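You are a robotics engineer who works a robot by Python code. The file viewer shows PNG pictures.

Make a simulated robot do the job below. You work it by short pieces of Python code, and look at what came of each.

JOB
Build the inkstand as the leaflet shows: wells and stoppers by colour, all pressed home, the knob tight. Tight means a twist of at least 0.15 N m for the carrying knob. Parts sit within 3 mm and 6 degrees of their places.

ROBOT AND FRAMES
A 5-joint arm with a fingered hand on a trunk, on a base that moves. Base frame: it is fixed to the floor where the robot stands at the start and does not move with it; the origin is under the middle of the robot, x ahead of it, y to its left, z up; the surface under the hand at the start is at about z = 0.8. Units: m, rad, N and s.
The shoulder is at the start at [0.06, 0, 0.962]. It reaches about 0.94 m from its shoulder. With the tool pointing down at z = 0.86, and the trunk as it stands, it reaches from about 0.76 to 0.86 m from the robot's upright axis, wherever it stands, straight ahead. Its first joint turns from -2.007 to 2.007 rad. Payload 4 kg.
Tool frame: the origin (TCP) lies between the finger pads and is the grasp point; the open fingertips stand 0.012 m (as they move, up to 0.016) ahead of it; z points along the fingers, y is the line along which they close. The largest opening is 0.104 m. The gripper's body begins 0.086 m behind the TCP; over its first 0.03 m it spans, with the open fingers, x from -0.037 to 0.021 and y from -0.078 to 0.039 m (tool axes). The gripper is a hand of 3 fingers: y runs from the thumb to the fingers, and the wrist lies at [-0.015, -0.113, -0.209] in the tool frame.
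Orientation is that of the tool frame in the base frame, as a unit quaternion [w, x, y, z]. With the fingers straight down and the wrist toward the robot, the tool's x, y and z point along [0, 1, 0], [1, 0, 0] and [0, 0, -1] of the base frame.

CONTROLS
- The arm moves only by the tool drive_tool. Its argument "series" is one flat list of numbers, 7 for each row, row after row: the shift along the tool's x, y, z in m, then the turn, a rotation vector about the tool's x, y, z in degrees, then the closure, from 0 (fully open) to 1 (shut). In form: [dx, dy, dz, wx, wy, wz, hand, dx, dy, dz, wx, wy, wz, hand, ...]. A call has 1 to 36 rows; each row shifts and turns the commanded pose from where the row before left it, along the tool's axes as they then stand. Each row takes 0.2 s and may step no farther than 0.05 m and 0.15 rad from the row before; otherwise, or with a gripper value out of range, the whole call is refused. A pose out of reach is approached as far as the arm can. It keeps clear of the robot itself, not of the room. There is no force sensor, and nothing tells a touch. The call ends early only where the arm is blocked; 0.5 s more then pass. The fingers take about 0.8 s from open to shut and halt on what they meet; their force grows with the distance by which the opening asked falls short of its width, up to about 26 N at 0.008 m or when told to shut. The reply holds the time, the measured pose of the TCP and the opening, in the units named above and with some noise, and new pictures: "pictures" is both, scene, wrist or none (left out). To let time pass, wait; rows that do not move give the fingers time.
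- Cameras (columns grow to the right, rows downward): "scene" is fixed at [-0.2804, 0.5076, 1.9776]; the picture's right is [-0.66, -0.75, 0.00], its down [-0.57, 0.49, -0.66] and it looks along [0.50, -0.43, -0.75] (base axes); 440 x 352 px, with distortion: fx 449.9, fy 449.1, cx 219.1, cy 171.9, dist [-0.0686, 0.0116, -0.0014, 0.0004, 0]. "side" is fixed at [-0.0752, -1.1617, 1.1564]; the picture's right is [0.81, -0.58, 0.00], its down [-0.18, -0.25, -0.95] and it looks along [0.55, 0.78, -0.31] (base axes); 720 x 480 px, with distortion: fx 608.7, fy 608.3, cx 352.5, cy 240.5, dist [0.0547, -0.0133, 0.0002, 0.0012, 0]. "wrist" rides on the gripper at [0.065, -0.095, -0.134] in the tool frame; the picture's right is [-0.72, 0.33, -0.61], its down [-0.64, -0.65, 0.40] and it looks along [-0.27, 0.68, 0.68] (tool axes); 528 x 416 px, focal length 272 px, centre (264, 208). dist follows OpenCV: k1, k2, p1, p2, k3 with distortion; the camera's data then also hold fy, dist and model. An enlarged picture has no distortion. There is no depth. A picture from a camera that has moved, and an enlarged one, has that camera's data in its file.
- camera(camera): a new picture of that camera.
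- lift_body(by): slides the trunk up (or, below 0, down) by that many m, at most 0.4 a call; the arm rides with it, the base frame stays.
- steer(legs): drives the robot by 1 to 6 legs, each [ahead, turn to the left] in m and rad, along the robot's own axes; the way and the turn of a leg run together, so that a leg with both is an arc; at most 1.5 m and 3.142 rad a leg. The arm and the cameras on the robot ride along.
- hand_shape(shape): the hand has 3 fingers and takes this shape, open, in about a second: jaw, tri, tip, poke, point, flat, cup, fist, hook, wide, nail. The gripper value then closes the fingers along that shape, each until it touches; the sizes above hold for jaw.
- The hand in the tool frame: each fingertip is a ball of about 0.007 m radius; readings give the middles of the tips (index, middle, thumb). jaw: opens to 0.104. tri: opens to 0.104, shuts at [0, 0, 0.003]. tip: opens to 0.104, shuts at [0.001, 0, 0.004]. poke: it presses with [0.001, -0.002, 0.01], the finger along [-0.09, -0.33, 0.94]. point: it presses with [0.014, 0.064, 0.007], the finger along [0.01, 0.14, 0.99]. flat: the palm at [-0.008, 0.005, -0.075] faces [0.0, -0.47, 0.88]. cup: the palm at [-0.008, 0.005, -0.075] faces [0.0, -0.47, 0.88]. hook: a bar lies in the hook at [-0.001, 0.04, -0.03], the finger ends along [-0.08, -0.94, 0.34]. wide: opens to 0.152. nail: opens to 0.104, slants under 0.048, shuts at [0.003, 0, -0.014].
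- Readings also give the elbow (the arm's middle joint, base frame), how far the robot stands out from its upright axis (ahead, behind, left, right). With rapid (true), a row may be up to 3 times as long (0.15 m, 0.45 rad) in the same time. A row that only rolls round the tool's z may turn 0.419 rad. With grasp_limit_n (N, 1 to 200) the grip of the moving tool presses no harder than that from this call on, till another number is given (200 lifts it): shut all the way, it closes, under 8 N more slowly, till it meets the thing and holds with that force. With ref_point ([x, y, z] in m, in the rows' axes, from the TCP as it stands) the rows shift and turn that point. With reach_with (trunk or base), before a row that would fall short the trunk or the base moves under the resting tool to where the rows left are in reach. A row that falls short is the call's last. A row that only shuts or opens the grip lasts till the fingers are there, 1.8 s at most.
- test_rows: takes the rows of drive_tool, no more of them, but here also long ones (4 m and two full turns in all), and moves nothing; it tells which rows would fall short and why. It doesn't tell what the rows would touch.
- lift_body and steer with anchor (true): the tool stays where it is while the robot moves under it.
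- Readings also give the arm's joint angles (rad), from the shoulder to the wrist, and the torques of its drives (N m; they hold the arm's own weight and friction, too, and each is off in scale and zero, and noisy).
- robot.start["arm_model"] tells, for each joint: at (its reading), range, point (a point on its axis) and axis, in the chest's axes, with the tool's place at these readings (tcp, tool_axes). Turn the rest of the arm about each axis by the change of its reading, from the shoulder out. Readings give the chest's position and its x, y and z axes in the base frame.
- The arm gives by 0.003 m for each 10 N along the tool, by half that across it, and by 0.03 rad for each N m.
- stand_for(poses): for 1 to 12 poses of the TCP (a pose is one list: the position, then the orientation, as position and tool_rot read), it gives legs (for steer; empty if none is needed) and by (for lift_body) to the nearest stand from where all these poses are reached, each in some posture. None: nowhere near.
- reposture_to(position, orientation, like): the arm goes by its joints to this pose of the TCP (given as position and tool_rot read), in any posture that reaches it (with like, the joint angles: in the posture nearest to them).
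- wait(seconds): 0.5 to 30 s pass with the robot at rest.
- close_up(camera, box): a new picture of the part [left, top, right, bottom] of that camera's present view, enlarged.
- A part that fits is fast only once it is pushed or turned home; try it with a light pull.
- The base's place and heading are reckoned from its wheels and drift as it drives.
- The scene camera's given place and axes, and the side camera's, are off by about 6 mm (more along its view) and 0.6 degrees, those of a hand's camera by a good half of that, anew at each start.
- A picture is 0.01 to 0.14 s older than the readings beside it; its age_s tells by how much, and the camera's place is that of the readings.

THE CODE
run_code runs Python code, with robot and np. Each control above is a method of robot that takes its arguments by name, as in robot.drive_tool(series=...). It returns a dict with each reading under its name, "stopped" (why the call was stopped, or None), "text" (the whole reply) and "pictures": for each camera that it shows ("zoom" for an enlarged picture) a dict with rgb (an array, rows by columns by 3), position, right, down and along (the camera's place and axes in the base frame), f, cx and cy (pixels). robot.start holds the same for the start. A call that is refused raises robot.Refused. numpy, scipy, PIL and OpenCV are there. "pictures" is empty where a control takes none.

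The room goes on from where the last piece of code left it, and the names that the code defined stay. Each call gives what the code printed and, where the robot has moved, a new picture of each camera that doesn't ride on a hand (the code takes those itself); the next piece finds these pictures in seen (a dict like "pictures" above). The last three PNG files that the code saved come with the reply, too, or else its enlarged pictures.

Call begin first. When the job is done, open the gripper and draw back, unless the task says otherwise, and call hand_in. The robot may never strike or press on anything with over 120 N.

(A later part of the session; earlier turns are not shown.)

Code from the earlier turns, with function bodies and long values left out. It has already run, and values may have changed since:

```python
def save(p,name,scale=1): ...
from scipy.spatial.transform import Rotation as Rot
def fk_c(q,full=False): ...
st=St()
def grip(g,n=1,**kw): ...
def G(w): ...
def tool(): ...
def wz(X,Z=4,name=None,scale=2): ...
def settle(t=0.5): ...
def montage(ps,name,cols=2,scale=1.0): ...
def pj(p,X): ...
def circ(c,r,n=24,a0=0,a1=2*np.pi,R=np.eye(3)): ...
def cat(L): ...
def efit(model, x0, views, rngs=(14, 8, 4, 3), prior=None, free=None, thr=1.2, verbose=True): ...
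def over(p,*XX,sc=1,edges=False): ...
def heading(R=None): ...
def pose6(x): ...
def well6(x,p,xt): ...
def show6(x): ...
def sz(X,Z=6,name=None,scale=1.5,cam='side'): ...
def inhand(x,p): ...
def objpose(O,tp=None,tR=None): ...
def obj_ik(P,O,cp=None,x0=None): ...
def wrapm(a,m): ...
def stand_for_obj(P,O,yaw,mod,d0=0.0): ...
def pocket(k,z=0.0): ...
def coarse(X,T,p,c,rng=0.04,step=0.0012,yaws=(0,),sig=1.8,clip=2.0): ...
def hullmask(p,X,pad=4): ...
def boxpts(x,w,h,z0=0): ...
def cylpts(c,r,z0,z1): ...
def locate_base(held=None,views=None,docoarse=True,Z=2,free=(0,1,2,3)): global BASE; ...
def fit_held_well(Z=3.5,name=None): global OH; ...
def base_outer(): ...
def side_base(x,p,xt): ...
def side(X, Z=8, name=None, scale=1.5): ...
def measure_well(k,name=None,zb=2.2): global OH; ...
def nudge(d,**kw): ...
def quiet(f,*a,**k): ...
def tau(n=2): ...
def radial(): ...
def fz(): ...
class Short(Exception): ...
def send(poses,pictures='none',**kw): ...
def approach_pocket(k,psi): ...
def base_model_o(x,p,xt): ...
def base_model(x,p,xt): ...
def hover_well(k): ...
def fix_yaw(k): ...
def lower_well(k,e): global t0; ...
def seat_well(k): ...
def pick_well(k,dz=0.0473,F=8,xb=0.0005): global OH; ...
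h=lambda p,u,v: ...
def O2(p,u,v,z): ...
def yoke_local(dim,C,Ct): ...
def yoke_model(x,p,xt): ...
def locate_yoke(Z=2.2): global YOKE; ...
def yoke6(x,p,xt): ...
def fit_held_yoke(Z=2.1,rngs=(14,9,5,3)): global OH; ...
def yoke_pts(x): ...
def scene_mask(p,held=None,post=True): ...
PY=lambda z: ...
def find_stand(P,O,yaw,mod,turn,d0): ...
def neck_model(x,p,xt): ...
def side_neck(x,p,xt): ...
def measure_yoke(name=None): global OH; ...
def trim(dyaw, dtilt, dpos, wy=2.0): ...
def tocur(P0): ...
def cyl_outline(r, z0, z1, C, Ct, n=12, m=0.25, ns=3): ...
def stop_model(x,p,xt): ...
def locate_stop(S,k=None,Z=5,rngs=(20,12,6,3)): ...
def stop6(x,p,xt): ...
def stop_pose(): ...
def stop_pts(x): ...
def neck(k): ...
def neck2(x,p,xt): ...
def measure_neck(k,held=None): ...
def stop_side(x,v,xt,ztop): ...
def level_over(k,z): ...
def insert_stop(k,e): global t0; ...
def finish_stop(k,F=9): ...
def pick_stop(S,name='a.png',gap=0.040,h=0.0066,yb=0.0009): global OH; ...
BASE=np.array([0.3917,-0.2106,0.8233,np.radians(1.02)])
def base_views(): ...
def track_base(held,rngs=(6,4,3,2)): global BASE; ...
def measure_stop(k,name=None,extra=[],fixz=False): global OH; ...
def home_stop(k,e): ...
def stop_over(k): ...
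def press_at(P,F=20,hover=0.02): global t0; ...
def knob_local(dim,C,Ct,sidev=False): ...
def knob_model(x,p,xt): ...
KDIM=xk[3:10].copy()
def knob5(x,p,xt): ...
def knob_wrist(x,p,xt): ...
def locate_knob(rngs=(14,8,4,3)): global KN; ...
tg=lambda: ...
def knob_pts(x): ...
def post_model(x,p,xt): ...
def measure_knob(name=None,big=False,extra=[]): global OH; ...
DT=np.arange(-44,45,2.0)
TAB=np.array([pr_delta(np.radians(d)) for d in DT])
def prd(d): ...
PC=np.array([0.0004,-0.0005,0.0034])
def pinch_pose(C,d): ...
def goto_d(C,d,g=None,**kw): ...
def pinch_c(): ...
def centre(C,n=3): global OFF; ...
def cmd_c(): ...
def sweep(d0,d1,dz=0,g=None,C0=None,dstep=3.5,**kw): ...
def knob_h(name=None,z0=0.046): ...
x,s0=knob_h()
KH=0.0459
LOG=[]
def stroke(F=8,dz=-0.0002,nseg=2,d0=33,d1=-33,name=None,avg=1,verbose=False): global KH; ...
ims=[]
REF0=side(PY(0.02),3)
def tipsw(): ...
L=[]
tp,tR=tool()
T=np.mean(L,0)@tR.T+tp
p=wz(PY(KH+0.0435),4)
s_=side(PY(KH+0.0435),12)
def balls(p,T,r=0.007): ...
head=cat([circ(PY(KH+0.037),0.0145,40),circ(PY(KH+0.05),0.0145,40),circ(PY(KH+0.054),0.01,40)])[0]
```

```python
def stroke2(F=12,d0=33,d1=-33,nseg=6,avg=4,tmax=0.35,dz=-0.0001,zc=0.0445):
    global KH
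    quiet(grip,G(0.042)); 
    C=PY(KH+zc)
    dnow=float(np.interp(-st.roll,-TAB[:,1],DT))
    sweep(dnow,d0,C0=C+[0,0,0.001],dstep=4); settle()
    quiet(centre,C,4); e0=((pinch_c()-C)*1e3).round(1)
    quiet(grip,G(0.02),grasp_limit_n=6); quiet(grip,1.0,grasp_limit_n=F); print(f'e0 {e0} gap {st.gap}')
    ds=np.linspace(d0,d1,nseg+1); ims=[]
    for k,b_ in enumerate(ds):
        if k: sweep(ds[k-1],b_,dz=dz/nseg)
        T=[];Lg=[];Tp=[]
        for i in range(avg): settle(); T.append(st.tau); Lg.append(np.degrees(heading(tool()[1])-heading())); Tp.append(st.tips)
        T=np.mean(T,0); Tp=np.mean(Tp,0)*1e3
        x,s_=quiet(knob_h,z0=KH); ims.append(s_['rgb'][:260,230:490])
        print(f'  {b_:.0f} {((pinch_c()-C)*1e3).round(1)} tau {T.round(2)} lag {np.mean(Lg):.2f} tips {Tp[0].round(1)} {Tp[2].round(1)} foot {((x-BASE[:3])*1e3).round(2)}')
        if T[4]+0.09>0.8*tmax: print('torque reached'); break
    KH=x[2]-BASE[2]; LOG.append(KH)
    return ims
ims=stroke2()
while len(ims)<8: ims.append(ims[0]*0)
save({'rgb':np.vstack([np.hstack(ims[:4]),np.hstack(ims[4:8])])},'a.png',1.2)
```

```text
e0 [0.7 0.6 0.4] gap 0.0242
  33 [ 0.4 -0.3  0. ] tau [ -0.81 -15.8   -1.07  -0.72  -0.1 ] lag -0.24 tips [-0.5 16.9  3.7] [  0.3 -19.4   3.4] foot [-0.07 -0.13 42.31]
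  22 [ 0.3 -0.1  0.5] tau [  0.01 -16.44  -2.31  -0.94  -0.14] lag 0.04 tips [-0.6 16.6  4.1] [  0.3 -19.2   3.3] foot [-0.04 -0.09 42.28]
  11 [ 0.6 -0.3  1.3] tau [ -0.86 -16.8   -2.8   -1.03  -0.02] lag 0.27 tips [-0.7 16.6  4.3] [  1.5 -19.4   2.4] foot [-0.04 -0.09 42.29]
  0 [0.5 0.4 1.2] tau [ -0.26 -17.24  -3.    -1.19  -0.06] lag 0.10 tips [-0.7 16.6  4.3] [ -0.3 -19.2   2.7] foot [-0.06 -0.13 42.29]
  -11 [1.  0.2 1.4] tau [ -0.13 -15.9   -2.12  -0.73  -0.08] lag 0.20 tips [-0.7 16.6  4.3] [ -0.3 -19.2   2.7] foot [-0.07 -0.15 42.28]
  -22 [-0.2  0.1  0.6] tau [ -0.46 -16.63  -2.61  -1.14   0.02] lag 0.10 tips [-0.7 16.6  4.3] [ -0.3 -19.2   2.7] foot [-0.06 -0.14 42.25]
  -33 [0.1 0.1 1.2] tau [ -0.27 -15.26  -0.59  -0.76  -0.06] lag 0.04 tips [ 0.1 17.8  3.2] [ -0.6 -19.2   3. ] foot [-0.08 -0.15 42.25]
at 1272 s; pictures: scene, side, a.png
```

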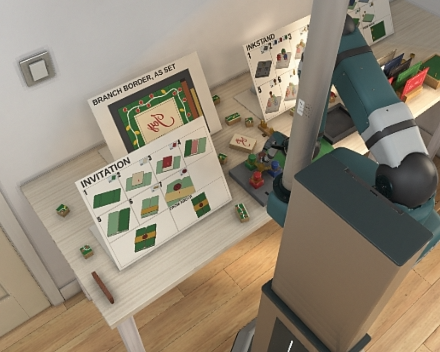

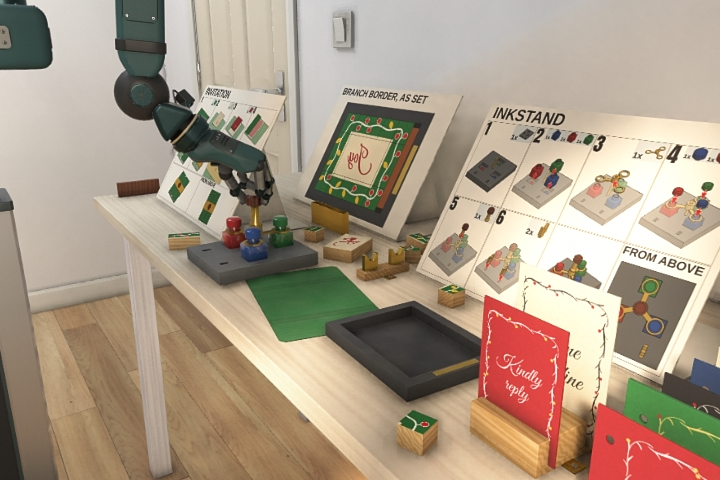

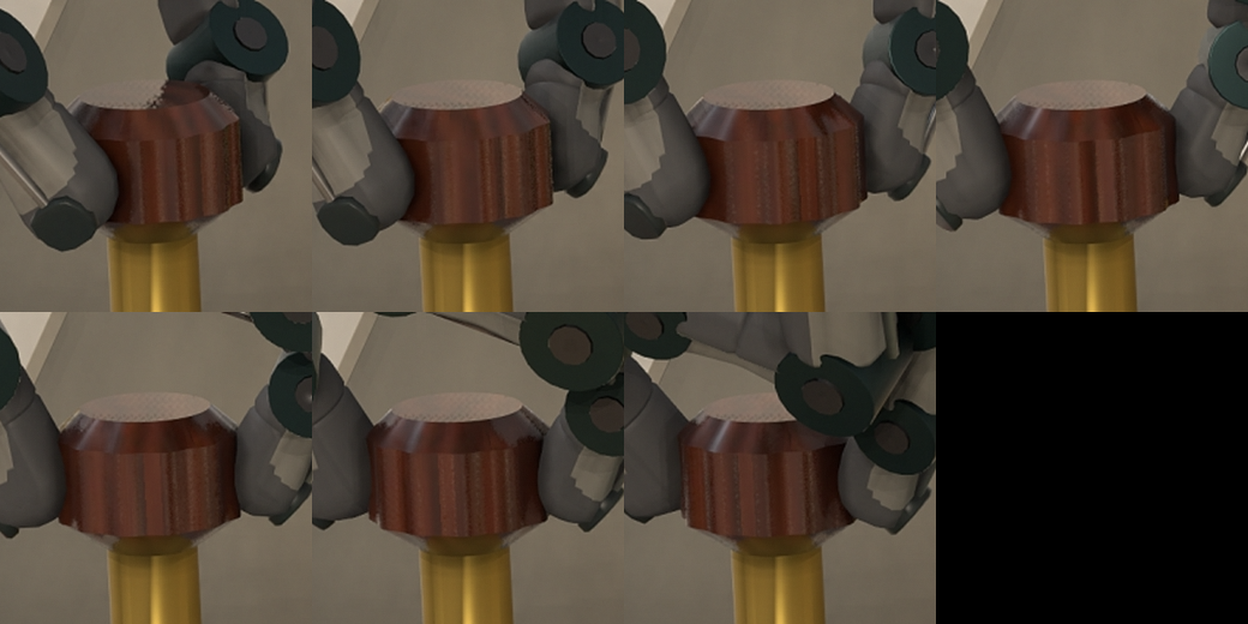

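```python
def show(ims,name='a.png'):
    ims=list(ims)
    while len(ims)<8: ims.append(ims[0]*0)
    save({'rgb':np.vstack([np.hstack(ims[:4]),np.hstack(ims[4:8])])},name,1.2)
ims=stroke2(); show(ims); b=side(PY(0.044),20,'b.png')
```

```text
e0 [-0.2  0.6 -0.3] gap 0.0242
  33 [ 0.7  0.5 -0.3] tau [ -0.72 -15.25  -0.52  -0.6   -0.1 ] lag -0.30 tips [-0.1 16.3  3.4] [  0.1 -20.2   1.8] foot [-0.07 -0.14 42.25]
  22 [-0.3  1.8 -0.4] tau [  0.43 -16.01  -1.17  -0.57  -0.08] lag 0.14 tips [-0.1 16.3  3.4] [ -2.3 -20.4   1.9] foot [-0.04 -0.1  42.22]
  11 [ 0.6  1.6 -0.1] tau [  0.19 -15.02  -1.12  -0.2   -0.08] lag 0.22 tips [-0.1 16.3  3.4] [ -2.3 -20.4   1.9] foot [-0.07 -0.14 42.22]
  0 [ 0.3  1.6 -0.2] tau [ -0.54 -15.08  -1.07  -0.26  -0.04] lag 0.13 tips [-0.1 16.3  3.4] [ -0.2 -20.3   2.1] foot [-0.08 -0.15 42.22]
  -11 [-0.3  1.5  0.2] tau [ -0.19 -15.03  -0.59  -0.2   -0.06] lag 0.08 tips [-0.1 16.3  3.4] [ -0.  -19.9   1.9] foot [-0.08 -0.15 42.2 ]
  -22 [0.  0.4 0.4] tau [  1.1  -14.75  -0.34  -0.26  -0.08] lag 0.09 tips [-0.1 16.3  3.4] [ -0.2 -19.3   1.8] foot [-0.08 -0.13 42.18]
  -33 [1.5 1.5 1.3] tau [  1.06 -14.25   1.22  -0.13  -0.11] lag 0.04 tips [-0.2 17.8  4. ] [  0.  -19.3   3. ] foot [-0.09 -0.14 42.18]
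at 1306 s; pictures: scene, side, a.png, b.png
```

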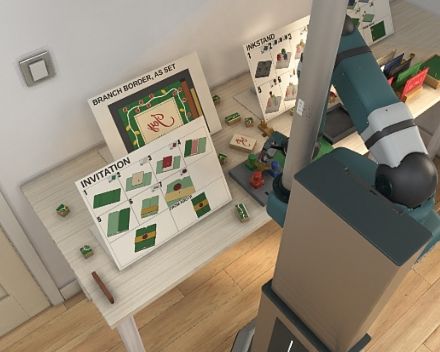

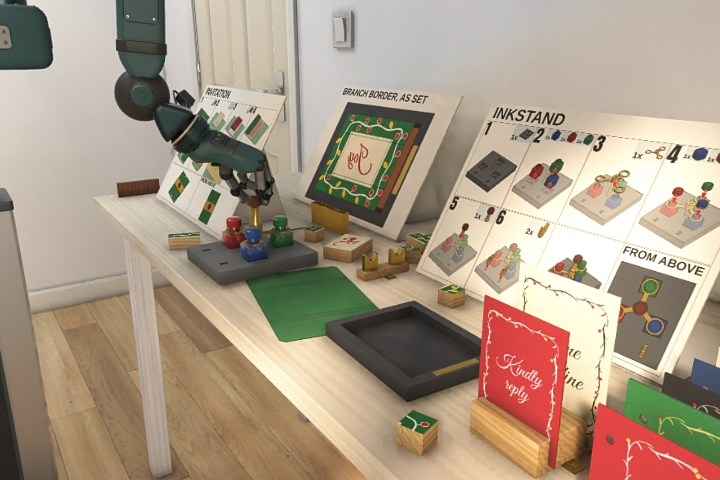

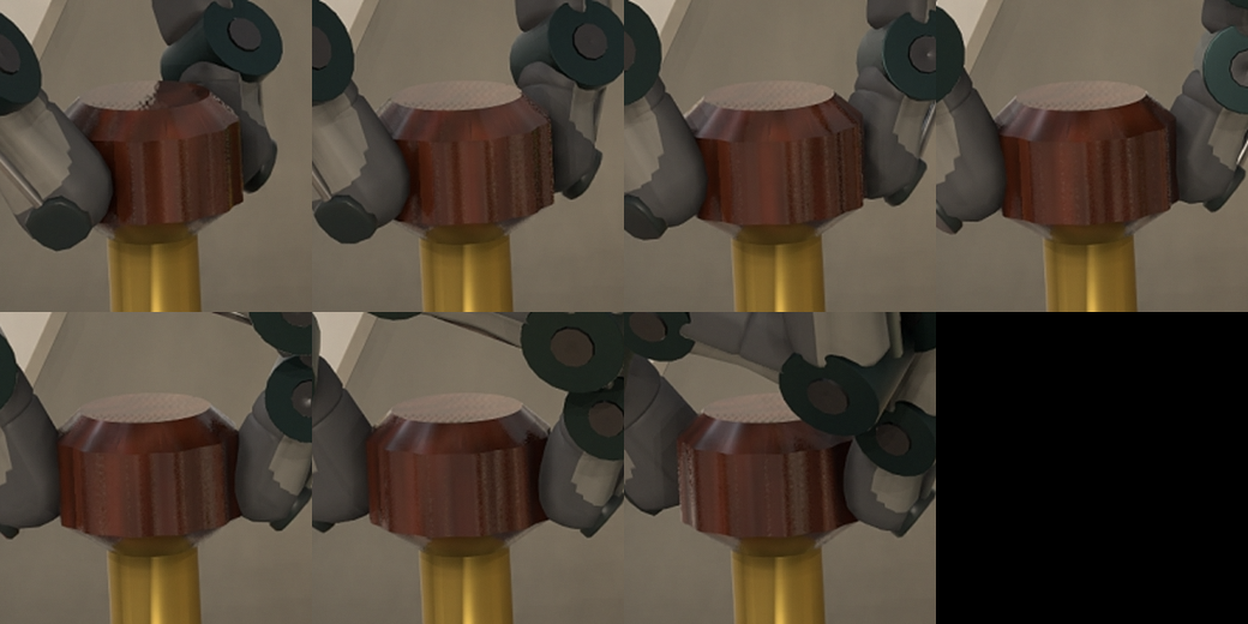

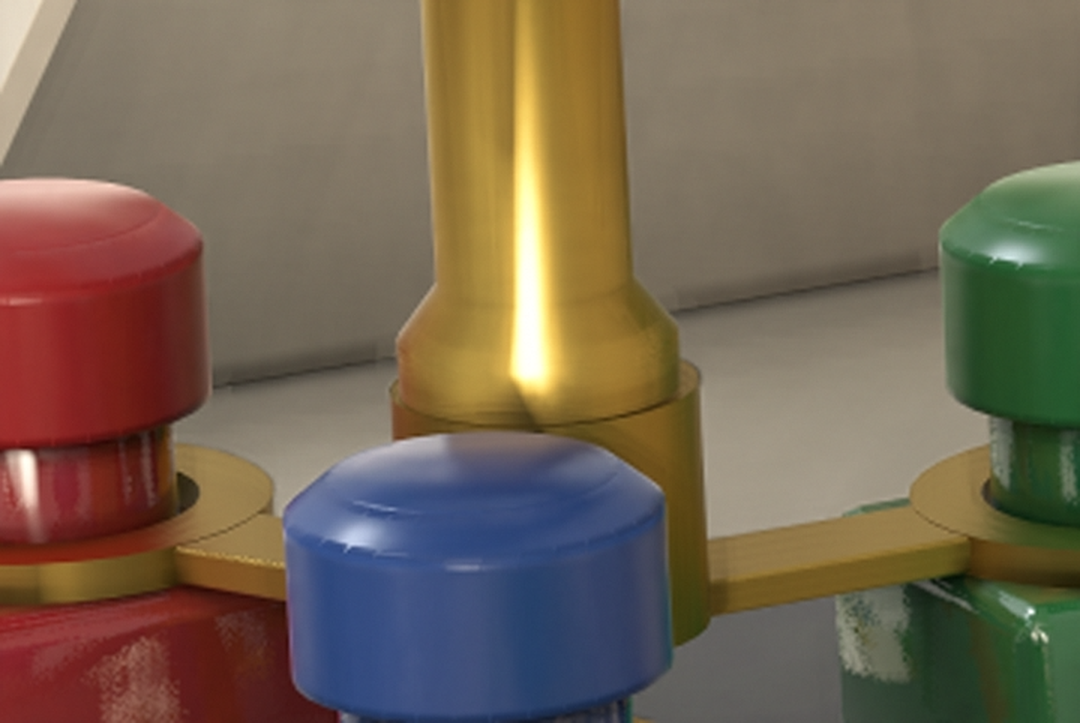

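```python
print(KDIM)
def knob_top(s_):
    def mdl(x,v,xt):
        return cat([circ(x+[0,0,KDIM[5]],KDIM[6],24)])
    x=quiet(efit,mdl,PY(KH),[s_],rngs=(5,4,3),prior=lambda x:np.r_[(x[:2]-BASE[:2])/0.0005])
    return (x-BASE[:3])*1e3
print(knob_top(s0), [knob_top(side(PY(0.065),9))])
ims=stroke2(); show(ims); b=side(PY(0.044),20,'b.png')
```

```text
[0.01   0.0069 0.0141 0.0369 0.0498 0.0537 0.0099]
[ 0.0557 -0.0265 42.1287] [array([-0.0135, -0.0014, 42.0257])]
e0 [-0.2  0.8 -0.1] gap 0.0244
  33 [ 0.7  0.  -0.4] tau [ -2.02 -15.61  -1.2   -0.73  -0.01] lag -0.19 tips [ 0.9 17.1  3.8] [  0.5 -19.    2.7] foot [-0.09 -0.14 42.18]
  22 [ 1.6  0.9 -0.3] tau [ -1.82 -16.8   -1.89  -0.84   0.15] lag 0.30 tips [ 0.5 15.9  3.2] [ -1.6 -21.4   3.4] foot [-0.06 -0.1  42.16]
  11 [ 1.8  1.2 -0.4] tau [  1.5  -16.44  -2.9   -0.99  -0.18] lag 0.01 tips [-0.9 16.3  3.7] [  3.6 -19.    3.4] foot [-0.06 -0.1  42.17]
  0 [ 1.8  1.5 -0.4] tau [  2.64 -17.28  -2.76  -1.09  -0.21] lag 0.25 tips [-0.9 16.3  3.7] [ -0.3 -20.1   3.1] foot [-0.05 -0.09 42.16]
  -11 [ 1.7  0.9 -0.5] tau [  1.18 -16.22  -2.34  -0.9   -0.02] lag 0.08 tips [ 0.5 16.2  2.9] [ -0.9 -19.6   3.3] foot [-0.08 -0.15 42.17]
  -22 [2.6 1.1 0.1] tau [  1.92 -16.    -1.76  -0.84  -0.12] lag -0.15 tips [-0.2 16.7  3. ] [  2.7 -19.5   3.4] foot [-0.08 -0.16 42.17]
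  -33 [3.2 0.8 0.8] tau [  2.38 -14.65  -0.45  -0.5   -0.23] lag -0.19 tips [-0.3 16.6  4.4] [ -0.7 -20.    3.5] foot [-0.08 -0.15 42.16]
at 1339 s; pictures: scene, side, a.png, b.png
```

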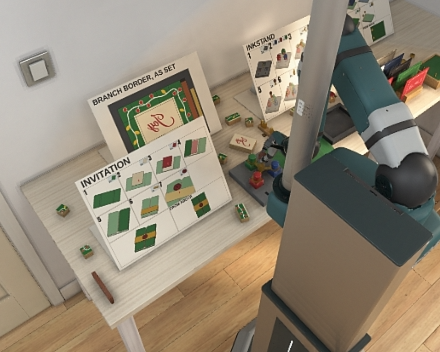

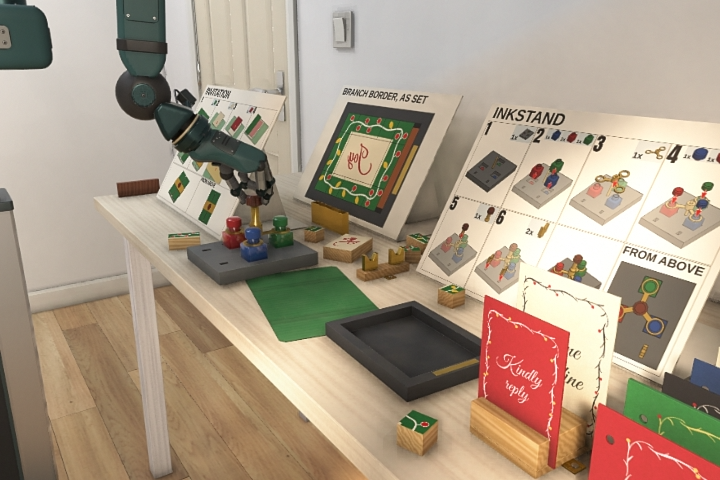

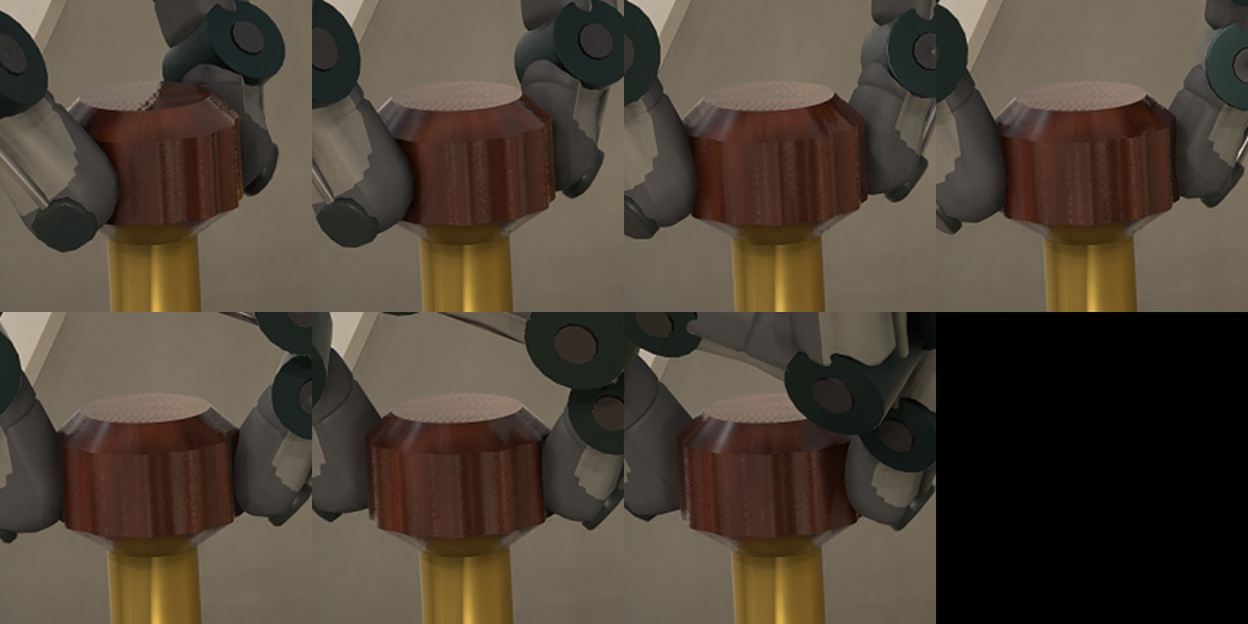

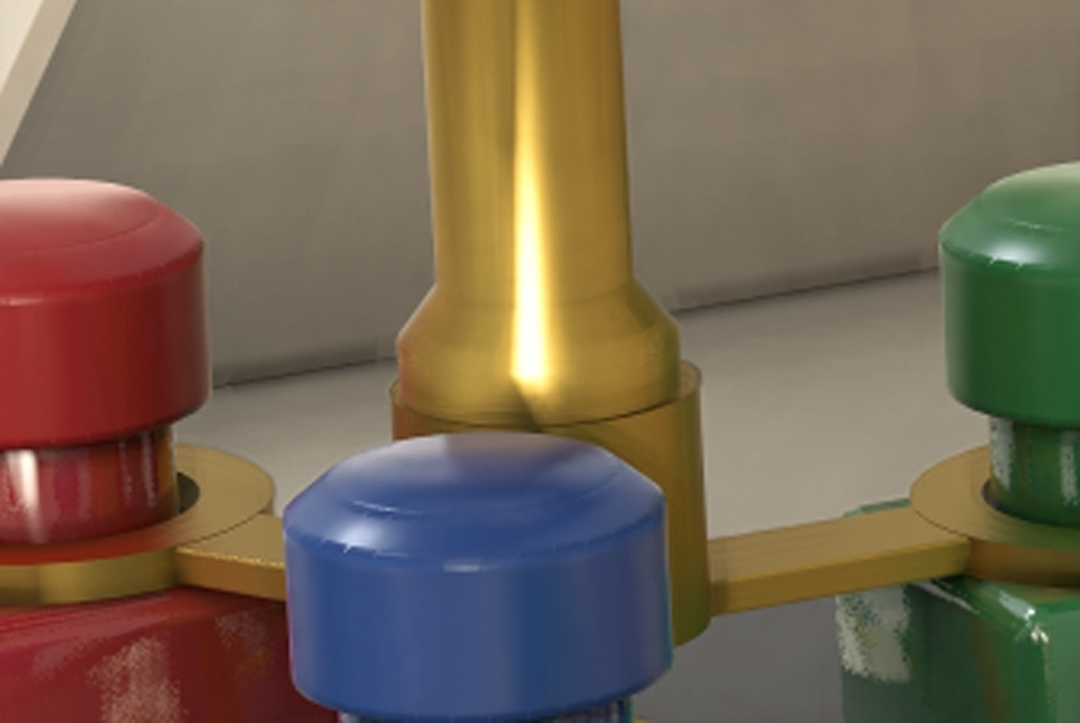

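```python
grip(G(0.042)); C=PY(0.042+0.0445)
sweep(-33,0,C0=C+[0,0,0.001],dstep=4); settle()
from scipy.ndimage import map_coordinates, gaussian_filter
def topview(p=None):
    X0=PY(0.042+0.0537); p=wz(X0,6) if p is None else p
    def mdl(x,v,xt): return cat([circ([x[0],x[1],X0[2]],KDIM[6],36)])
    x=quiet(efit,mdl,X0[:2].copy(),[p],rngs=(20,12,8,5,3))
    g=np.arange(-0.016,0.016,0.0001); XX,YY=np.meshgrid(g,-g)
    P=np.c_[XX.ravel()+x[0],YY.ravel()+x[1],np.full(XX.size,X0[2])]
    uv=pj(p,P); im=np.stack([map_coordinates(p['rgb'][...,c].astype(float),[uv[:,1],uv[:,0]],order=1) for c in range(3)],-1).reshape(len(g),len(g),3)
    return im
def polar(im,cx=160,cy=160):
    L=np.log(gaussian_filter(im[...,0],1.5)+5); L=L-gaussian_filter(np.where(np.hypot(*np.mgrid[-160:160,-160:160])<92,L,np.median(L[100:220,100:220])),14)
    r=np.arange(15,85,2.); a=np.radians(np.arange(0,360,0.5))
    P=map_coordinates(L,[cy-np.outer(r,np.sin(a)),cx+np.outer(r,np.cos(a))],order=1)*np.sqrt(r)[:,None]
    return P-P.mean(1,keepdims=True)
def kangle(im,ref):
    B=polar(ref); best=(-1,0)
    for dx in range(-6,7,2):
        for dy in range(-6,7,2):
            A=polar(im,160+dx,160+dy)
            c=np.fft.irfft((np.fft.rfft(A,axis=1)*np.conj(np.fft.rfft(B,axis=1))).sum(0))/np.linalg.norm(A)/np.linalg.norm(B)
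            k=np.argmax(c)
            if c[k]>best[0]: best=(c[k],-(((k*0.5)+180)%360-180))
    return round(best[1],1),round(best[0],2)   # clockwise degrees, correlation
def jac():
    q=st.q.copy(); p0,R0_=fk_c(q); J=np.zeros((6,5)); c0=p0+R0_@PC
    for i in range(5):
        d=q.copy(); d[i]+=1e-4; p1,R1=fk_c(d)
        J[:3,i]=st.cR@((p1+R1@PC-c0)/1e-4); J[3:,i]=st.cR@(Rot.from_matrix(R1@R0_.T).as_rotvec()/1e-4)
    return J
TB={}; ims=[]; KREF=None
for d in [0,24,16,8,0,-8,-16,-24]:
    dnow=float(np.interp(-st.roll,-TAB[:,1],DT))
    if abs(d-dnow)>0.5: sweep(dnow,d,C0=C+[0,0,0.001],dstep=4)
    TB[d]=tau(6); im=topview()
    if KREF is None: KREF=im
    ims.append(im.astype(np.uint8)); print(d,TB[d].round(2),kangle(im,KREF))
show(ims)
print(jac().round(3))
```

```text
grip 0.596153846153846 gap 0.0423 tips [[0.0, 0.0281, 0.0045], [-0.009, -0.0042, -0.048], [-0.0001, -0.029, 0.0028]]
0 [ -0.47 -15.55  -2.    -0.64  -0.11] (np.float64(-0.0), np.float64(1.0))
24 [ -0.62 -15.35  -1.42  -0.69  -0.07] (np.float64(0.5), np.float64(0.89))
16 [ -0.63 -15.82  -1.86  -0.63  -0.08] (np.float64(-1.5), np.float64(0.83))
8 [ -0.57 -15.77  -1.95  -0.62  -0.11] (np.float64(-0.5), np.float64(0.93))
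0 [ -0.6  -15.73  -1.97  -0.63  -0.09] (np.float64(-0.0), np.float64(0.98))
-8 [ -0.48 -15.42  -1.7   -0.66  -0.09] (np.float64(-0.0), np.float64(0.95))
-16 [ -0.52 -15.83  -1.68  -0.68  -0.08] (np.float64(-0.0), np.float64(0.95))
-24 [ -0.39 -15.38  -1.18  -0.73  -0.1 ] (np.float64(0.5), np.float64(0.93))
[[-0.081 -0.383 -0.535 -0.19   0.029]
 [-0.472  0.092  0.129  0.046  0.019]
 [ 0.    -0.477 -0.174 -0.137  0.021]
 [-0.     0.235  0.235  0.235  0.639]
 [-0.     0.972  0.972  0.972 -0.154]
 [-1.    -0.    -0.    -0.    -0.754]]
at 1374 s; pictures: scene, side, a.png
```

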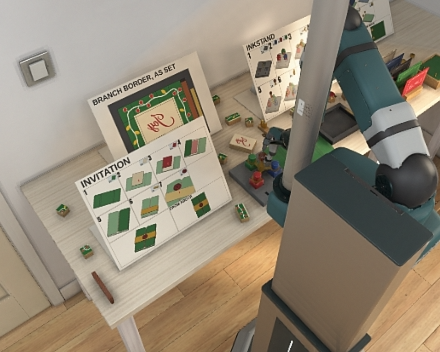

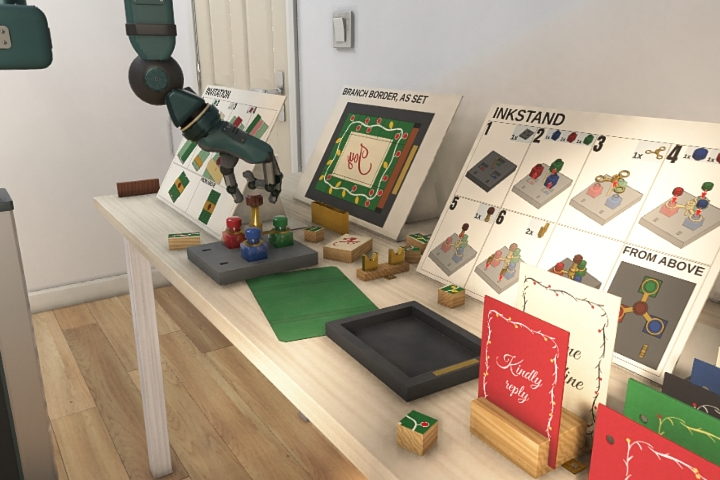

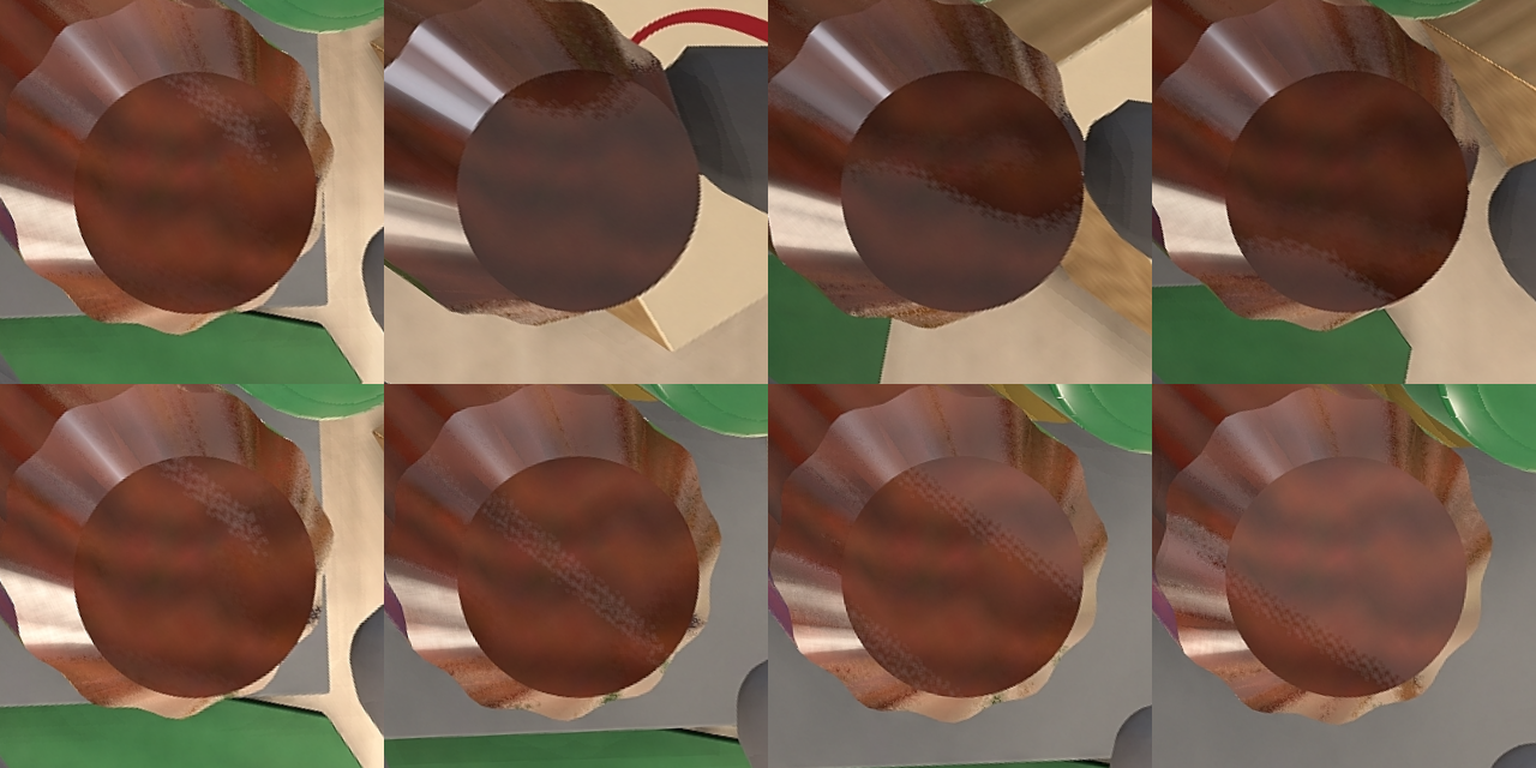

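```python
SIG=np.array([0.25,0.3,0.3,0.08,0.03])
def twist(T,d):
    ks=sorted(TB); B=np.array([np.interp(d,ks,[TB[k][j] for k in ks]) for j in range(5)]); B[0]=-0.53; B[4]=-0.09
    J=jac(); y=tool()[1][:,1]
    A=np.c_[J[:3].T,-J[5],J[3:].T@y]      # F, clockwise twist, moment about the closing line
    W=A/SIG[:,None]; pr=np.diag([1/20,1/20,1/20,1/2,1/0.04])
    M=np.vstack([W,pr]); x=np.linalg.lstsq(M,np.r_[(T-B)/SIG,np.zeros(5)],rcond=None)[0]
    return x
def tighten(F,d0=12,d1=-24,dd=4,avg=5,tmax=0.45):
    quiet(grip,G(0.042)); C=PY(0.042+0.0445)
    dnow=float(np.interp(-st.roll,-TAB[:,1],DT))
    sweep(dnow,d0,C0=C+[0,0,0.001],dstep=4); settle(); centre(C,4)
    quiet(grip,G(0.02),grasp_limit_n=6); quiet(grip,1.0,grasp_limit_n=F); ims=[]
    ds=np.arange(d0,d1-0.1,-dd)
    for k,d in enumerate(ds):
        if k: sweep(ds[k-1],d,dstep=2)
        T=[];Lg=[];Tp=[]
        for i in range(avg): settle(); T.append(st.tau); Lg.append(np.degrees(heading(tool()[1])-heading())); Tp.append(st.tips)
        T=np.mean(T,0); Tp=np.mean(Tp,0)*1e3; w=twist(T,d); im=topview(); ims.append(im.astype(np.uint8))
        print(f'{d:.0f} pos {((pinch_c()-C)*1e3).round(1)} tau {T.round(2)} F {w[:3].round(1)} twist {w[3]:.2f} lag {np.mean(Lg):.2f} tips {Tp[0].round(1)} {Tp[2].round(1)} knob',*kangle(im,KREF))
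        if w[3]>tmax or np.linalg.norm(w[:3])>15: print('stop'); break
    return ims
ims=tighten(20); show(ims[-8:])
REF1=side(PY(0.02),3); save({'rgb':np.abs(REF1['rgb'].astype(int)-REF0['rgb']).clip(0,60).astype(np.uint8)*4},'b.png',1.3)
```

```text
centre left [ 0.22 -0.13  0.52]
12 pos [ 0.3 -0.8 -0.4] tau [ -1.25 -15.99  -1.66  -0.66  -0.06] F [-0.3  1.5  1. ] twist -0.03 lag -0.37 tips [-0.3 17.9  3.4] [  0.6 -18.6   3.5] knob -0.0 0.78
8 pos [ 0.3  0.  -0.2] tau [ -0.01 -15.32  -1.2   -0.38  -0.12] F [-1.5 -0.8  0.2] twist 0.03 lag 0.12 tips [-0.3 17.9  3.4] [ -1.2 -19.2   3.3] knob -0.5 0.85
4 pos [ 0.1  0.8 -0.5] tau [ -0.77 -15.13  -1.14  -0.3   -0.02] F [-1.3  0.9 -0.1] twist 0.08 lag 0.36 tips [-0.3 17.9  3.4] [ -1.4 -17.9   3.6] knob 1.0 0.87
0 pos [ 0.5 -0.3 -0.2] tau [  0.26 -17.54  -3.04  -1.13   0.07] F [ 0.6 -1.3  3.1] twist 0.21 lag 0.15 tips [-0.3 17.9  3.4] [ -0.2 -18.1   2.8] knob 1.5 0.92
-4 pos [-0.3 -0.1  0.2] tau [ -1.21 -18.29  -2.84  -1.2    0.18] F [0.  1.8 5.8] twist 0.19 lag 0.18 tips [-0.2 16.9  4. ] [ -1.  -17.7   2.8] knob 5.0 0.96
-8 pos [-0.4 -0.2 -0.1] tau [ -0.01 -17.56  -3.04  -1.19   0.11] F [ 0.7 -0.8  3.5] twist 0.20 lag 0.09 tips [-0.2 16.9  4. ] [ -0.8 -17.4   2.6] knob 8.0 0.95
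-12 pos [-0.  -0.   0.2] tau [ -0.45 -17.67  -3.34  -1.37   0.2 ] F [2.1 0.  2.5] twist 0.25 lag 0.20 tips [-0.2 16.9  4. ] [ -0.1 -18.4   3.3] knob 11.5 0.96
-16 pos [ 0.1 -0.3  0.4] tau [  0.11 -17.8   -3.51  -1.54   0.18] F [ 2.7 -1.2  1.9] twist 0.25 lag 0.12 tips [-0.2 16.9  4. ] [  0.4 -18.7   3.3] knob 14.5 0.96
-20 pos [-0.5 -0.2  0.2] tau [ -0.22 -17.34  -2.49  -1.23   0.18] F [ 0.9 -0.3  2.8] twist 0.25 lag 0.16 tips [-0.2 16.9  4. ] [ -0.3 -18.8   2.9] knob 18.5 0.94
-24 pos [0.6 0.4 0.8] tau [ -0.37 -16.27  -1.72  -0.98   0.13] F [0.5 0.1 1.4] twist 0.23 lag 0.17 tips [-0.2 16.9  4. ] [ -1.2 -17.8   2.5] knob 18.5 0.93
at 1416 s; pictures: scene, side, a.png, b.png
```

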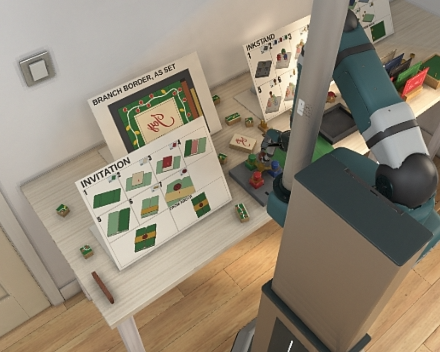

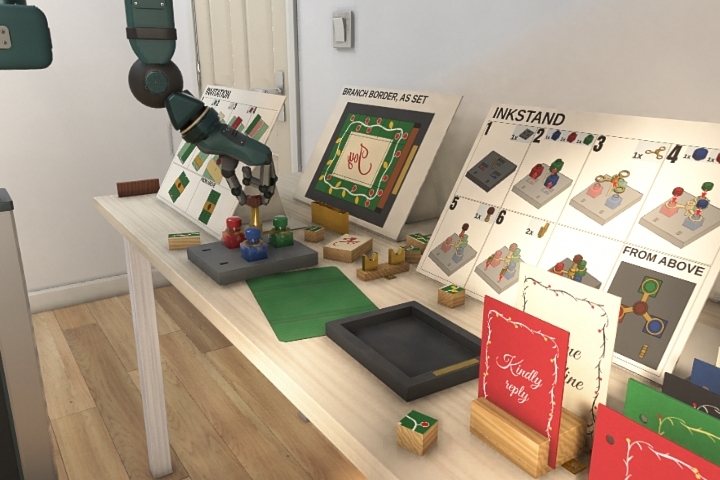

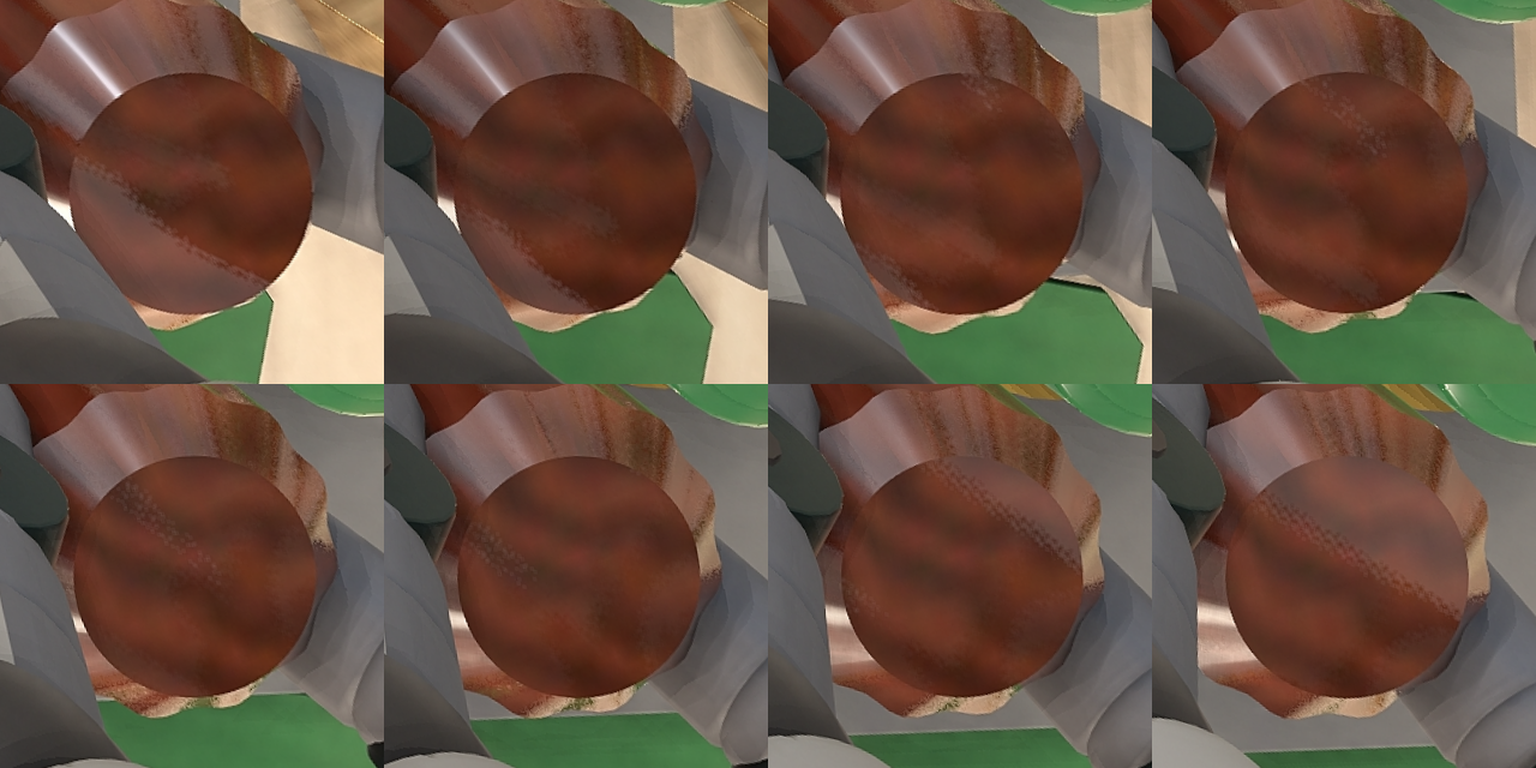

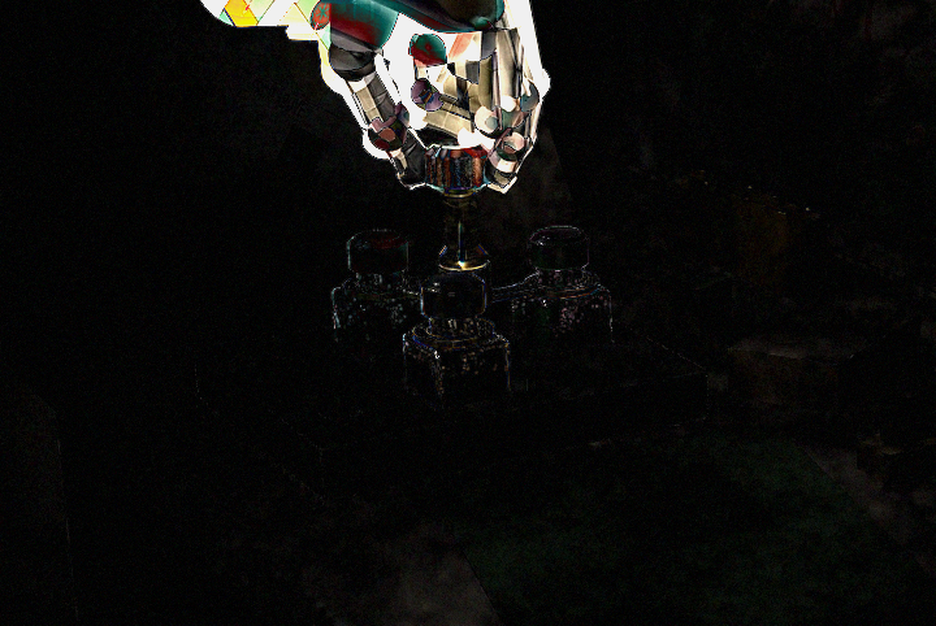

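```python
ims=tighten(25,d0=12,d1=-24,tmax=0.32); show(ims[-8:])
grip(G(0.042),grasp_limit_n=10); settle(); print('after release',kangle(topview(),KREF), tau(4))
REF1=side(PY(0.02),3); save({'rgb':np.abs(REF1['rgb'].astype(int)-REF0['rgb']).clip(0,60).astype(np.uint8)*4},'b.png',1.3)
```

```text
centre left [-0.11  0.27 -0.95]
12 pos [ 0.1 -0.5  0.5] tau [ -1.13 -15.78  -1.83  -0.65  -0.1 ] F [0.2 1.1 0.1] twist -0.07 lag -0.33 tips [ 1.  16.1  3.7] [ -0.3 -17.7   3.2] knob 18.0 0.83
8 pos [1.4 0.1 1.7] tau [ -1.97 -15.48  -1.8   -0.48   0.07] F [ 0.2  3.1 -0.4] twist 0.05 lag 0.16 tips [ 1.1 16.1  3.9] [ -1.1 -18.9   3.3] knob 18.0 0.77
4 pos [0.4 0.5 1. ] tau [ -2.31 -15.4   -1.08  -0.28   0.24] F [-1.2  4.4  0.9] twist 0.22 lag 0.02 tips [ 1.2 16.7  3.5] [ -0.2 -18.8   2.5] knob 19.5 0.91
0 pos [1.  0.2 1.6] tau [ -3.17 -15.62  -1.7   -0.46   0.38] F [0.3 6.2 0.3] twist 0.31 lag 0.25 tips [ 0.2 15.7  4. ] [  1.1 -18.8   3. ] knob 26.0 0.9
-4 pos [0.6 0.2 0.6] tau [ -2.27 -14.96  -2.27  -0.63   0.32] F [ 2.2  4.  -2.6] twist 0.32 lag 0.45 tips [ 0.2 15.7  4. ] [  1.5 -18.8   3.2] knob 30.0 0.94
stop
grip 0.596153846153846 gap 0.0415 tips [[-0.0004, 0.0276, 0.0046], [-0.0088, -0.0038, -0.0485], [-0.0001, -0.029, 0.0035]]
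after release (np.float64(28.5), np.float64(0.96)) [ -0.48   -15.6475  -1.87    -0.665   -0.09  ]
at 1446 s; pictures: scene, side, a.png, b.png
```

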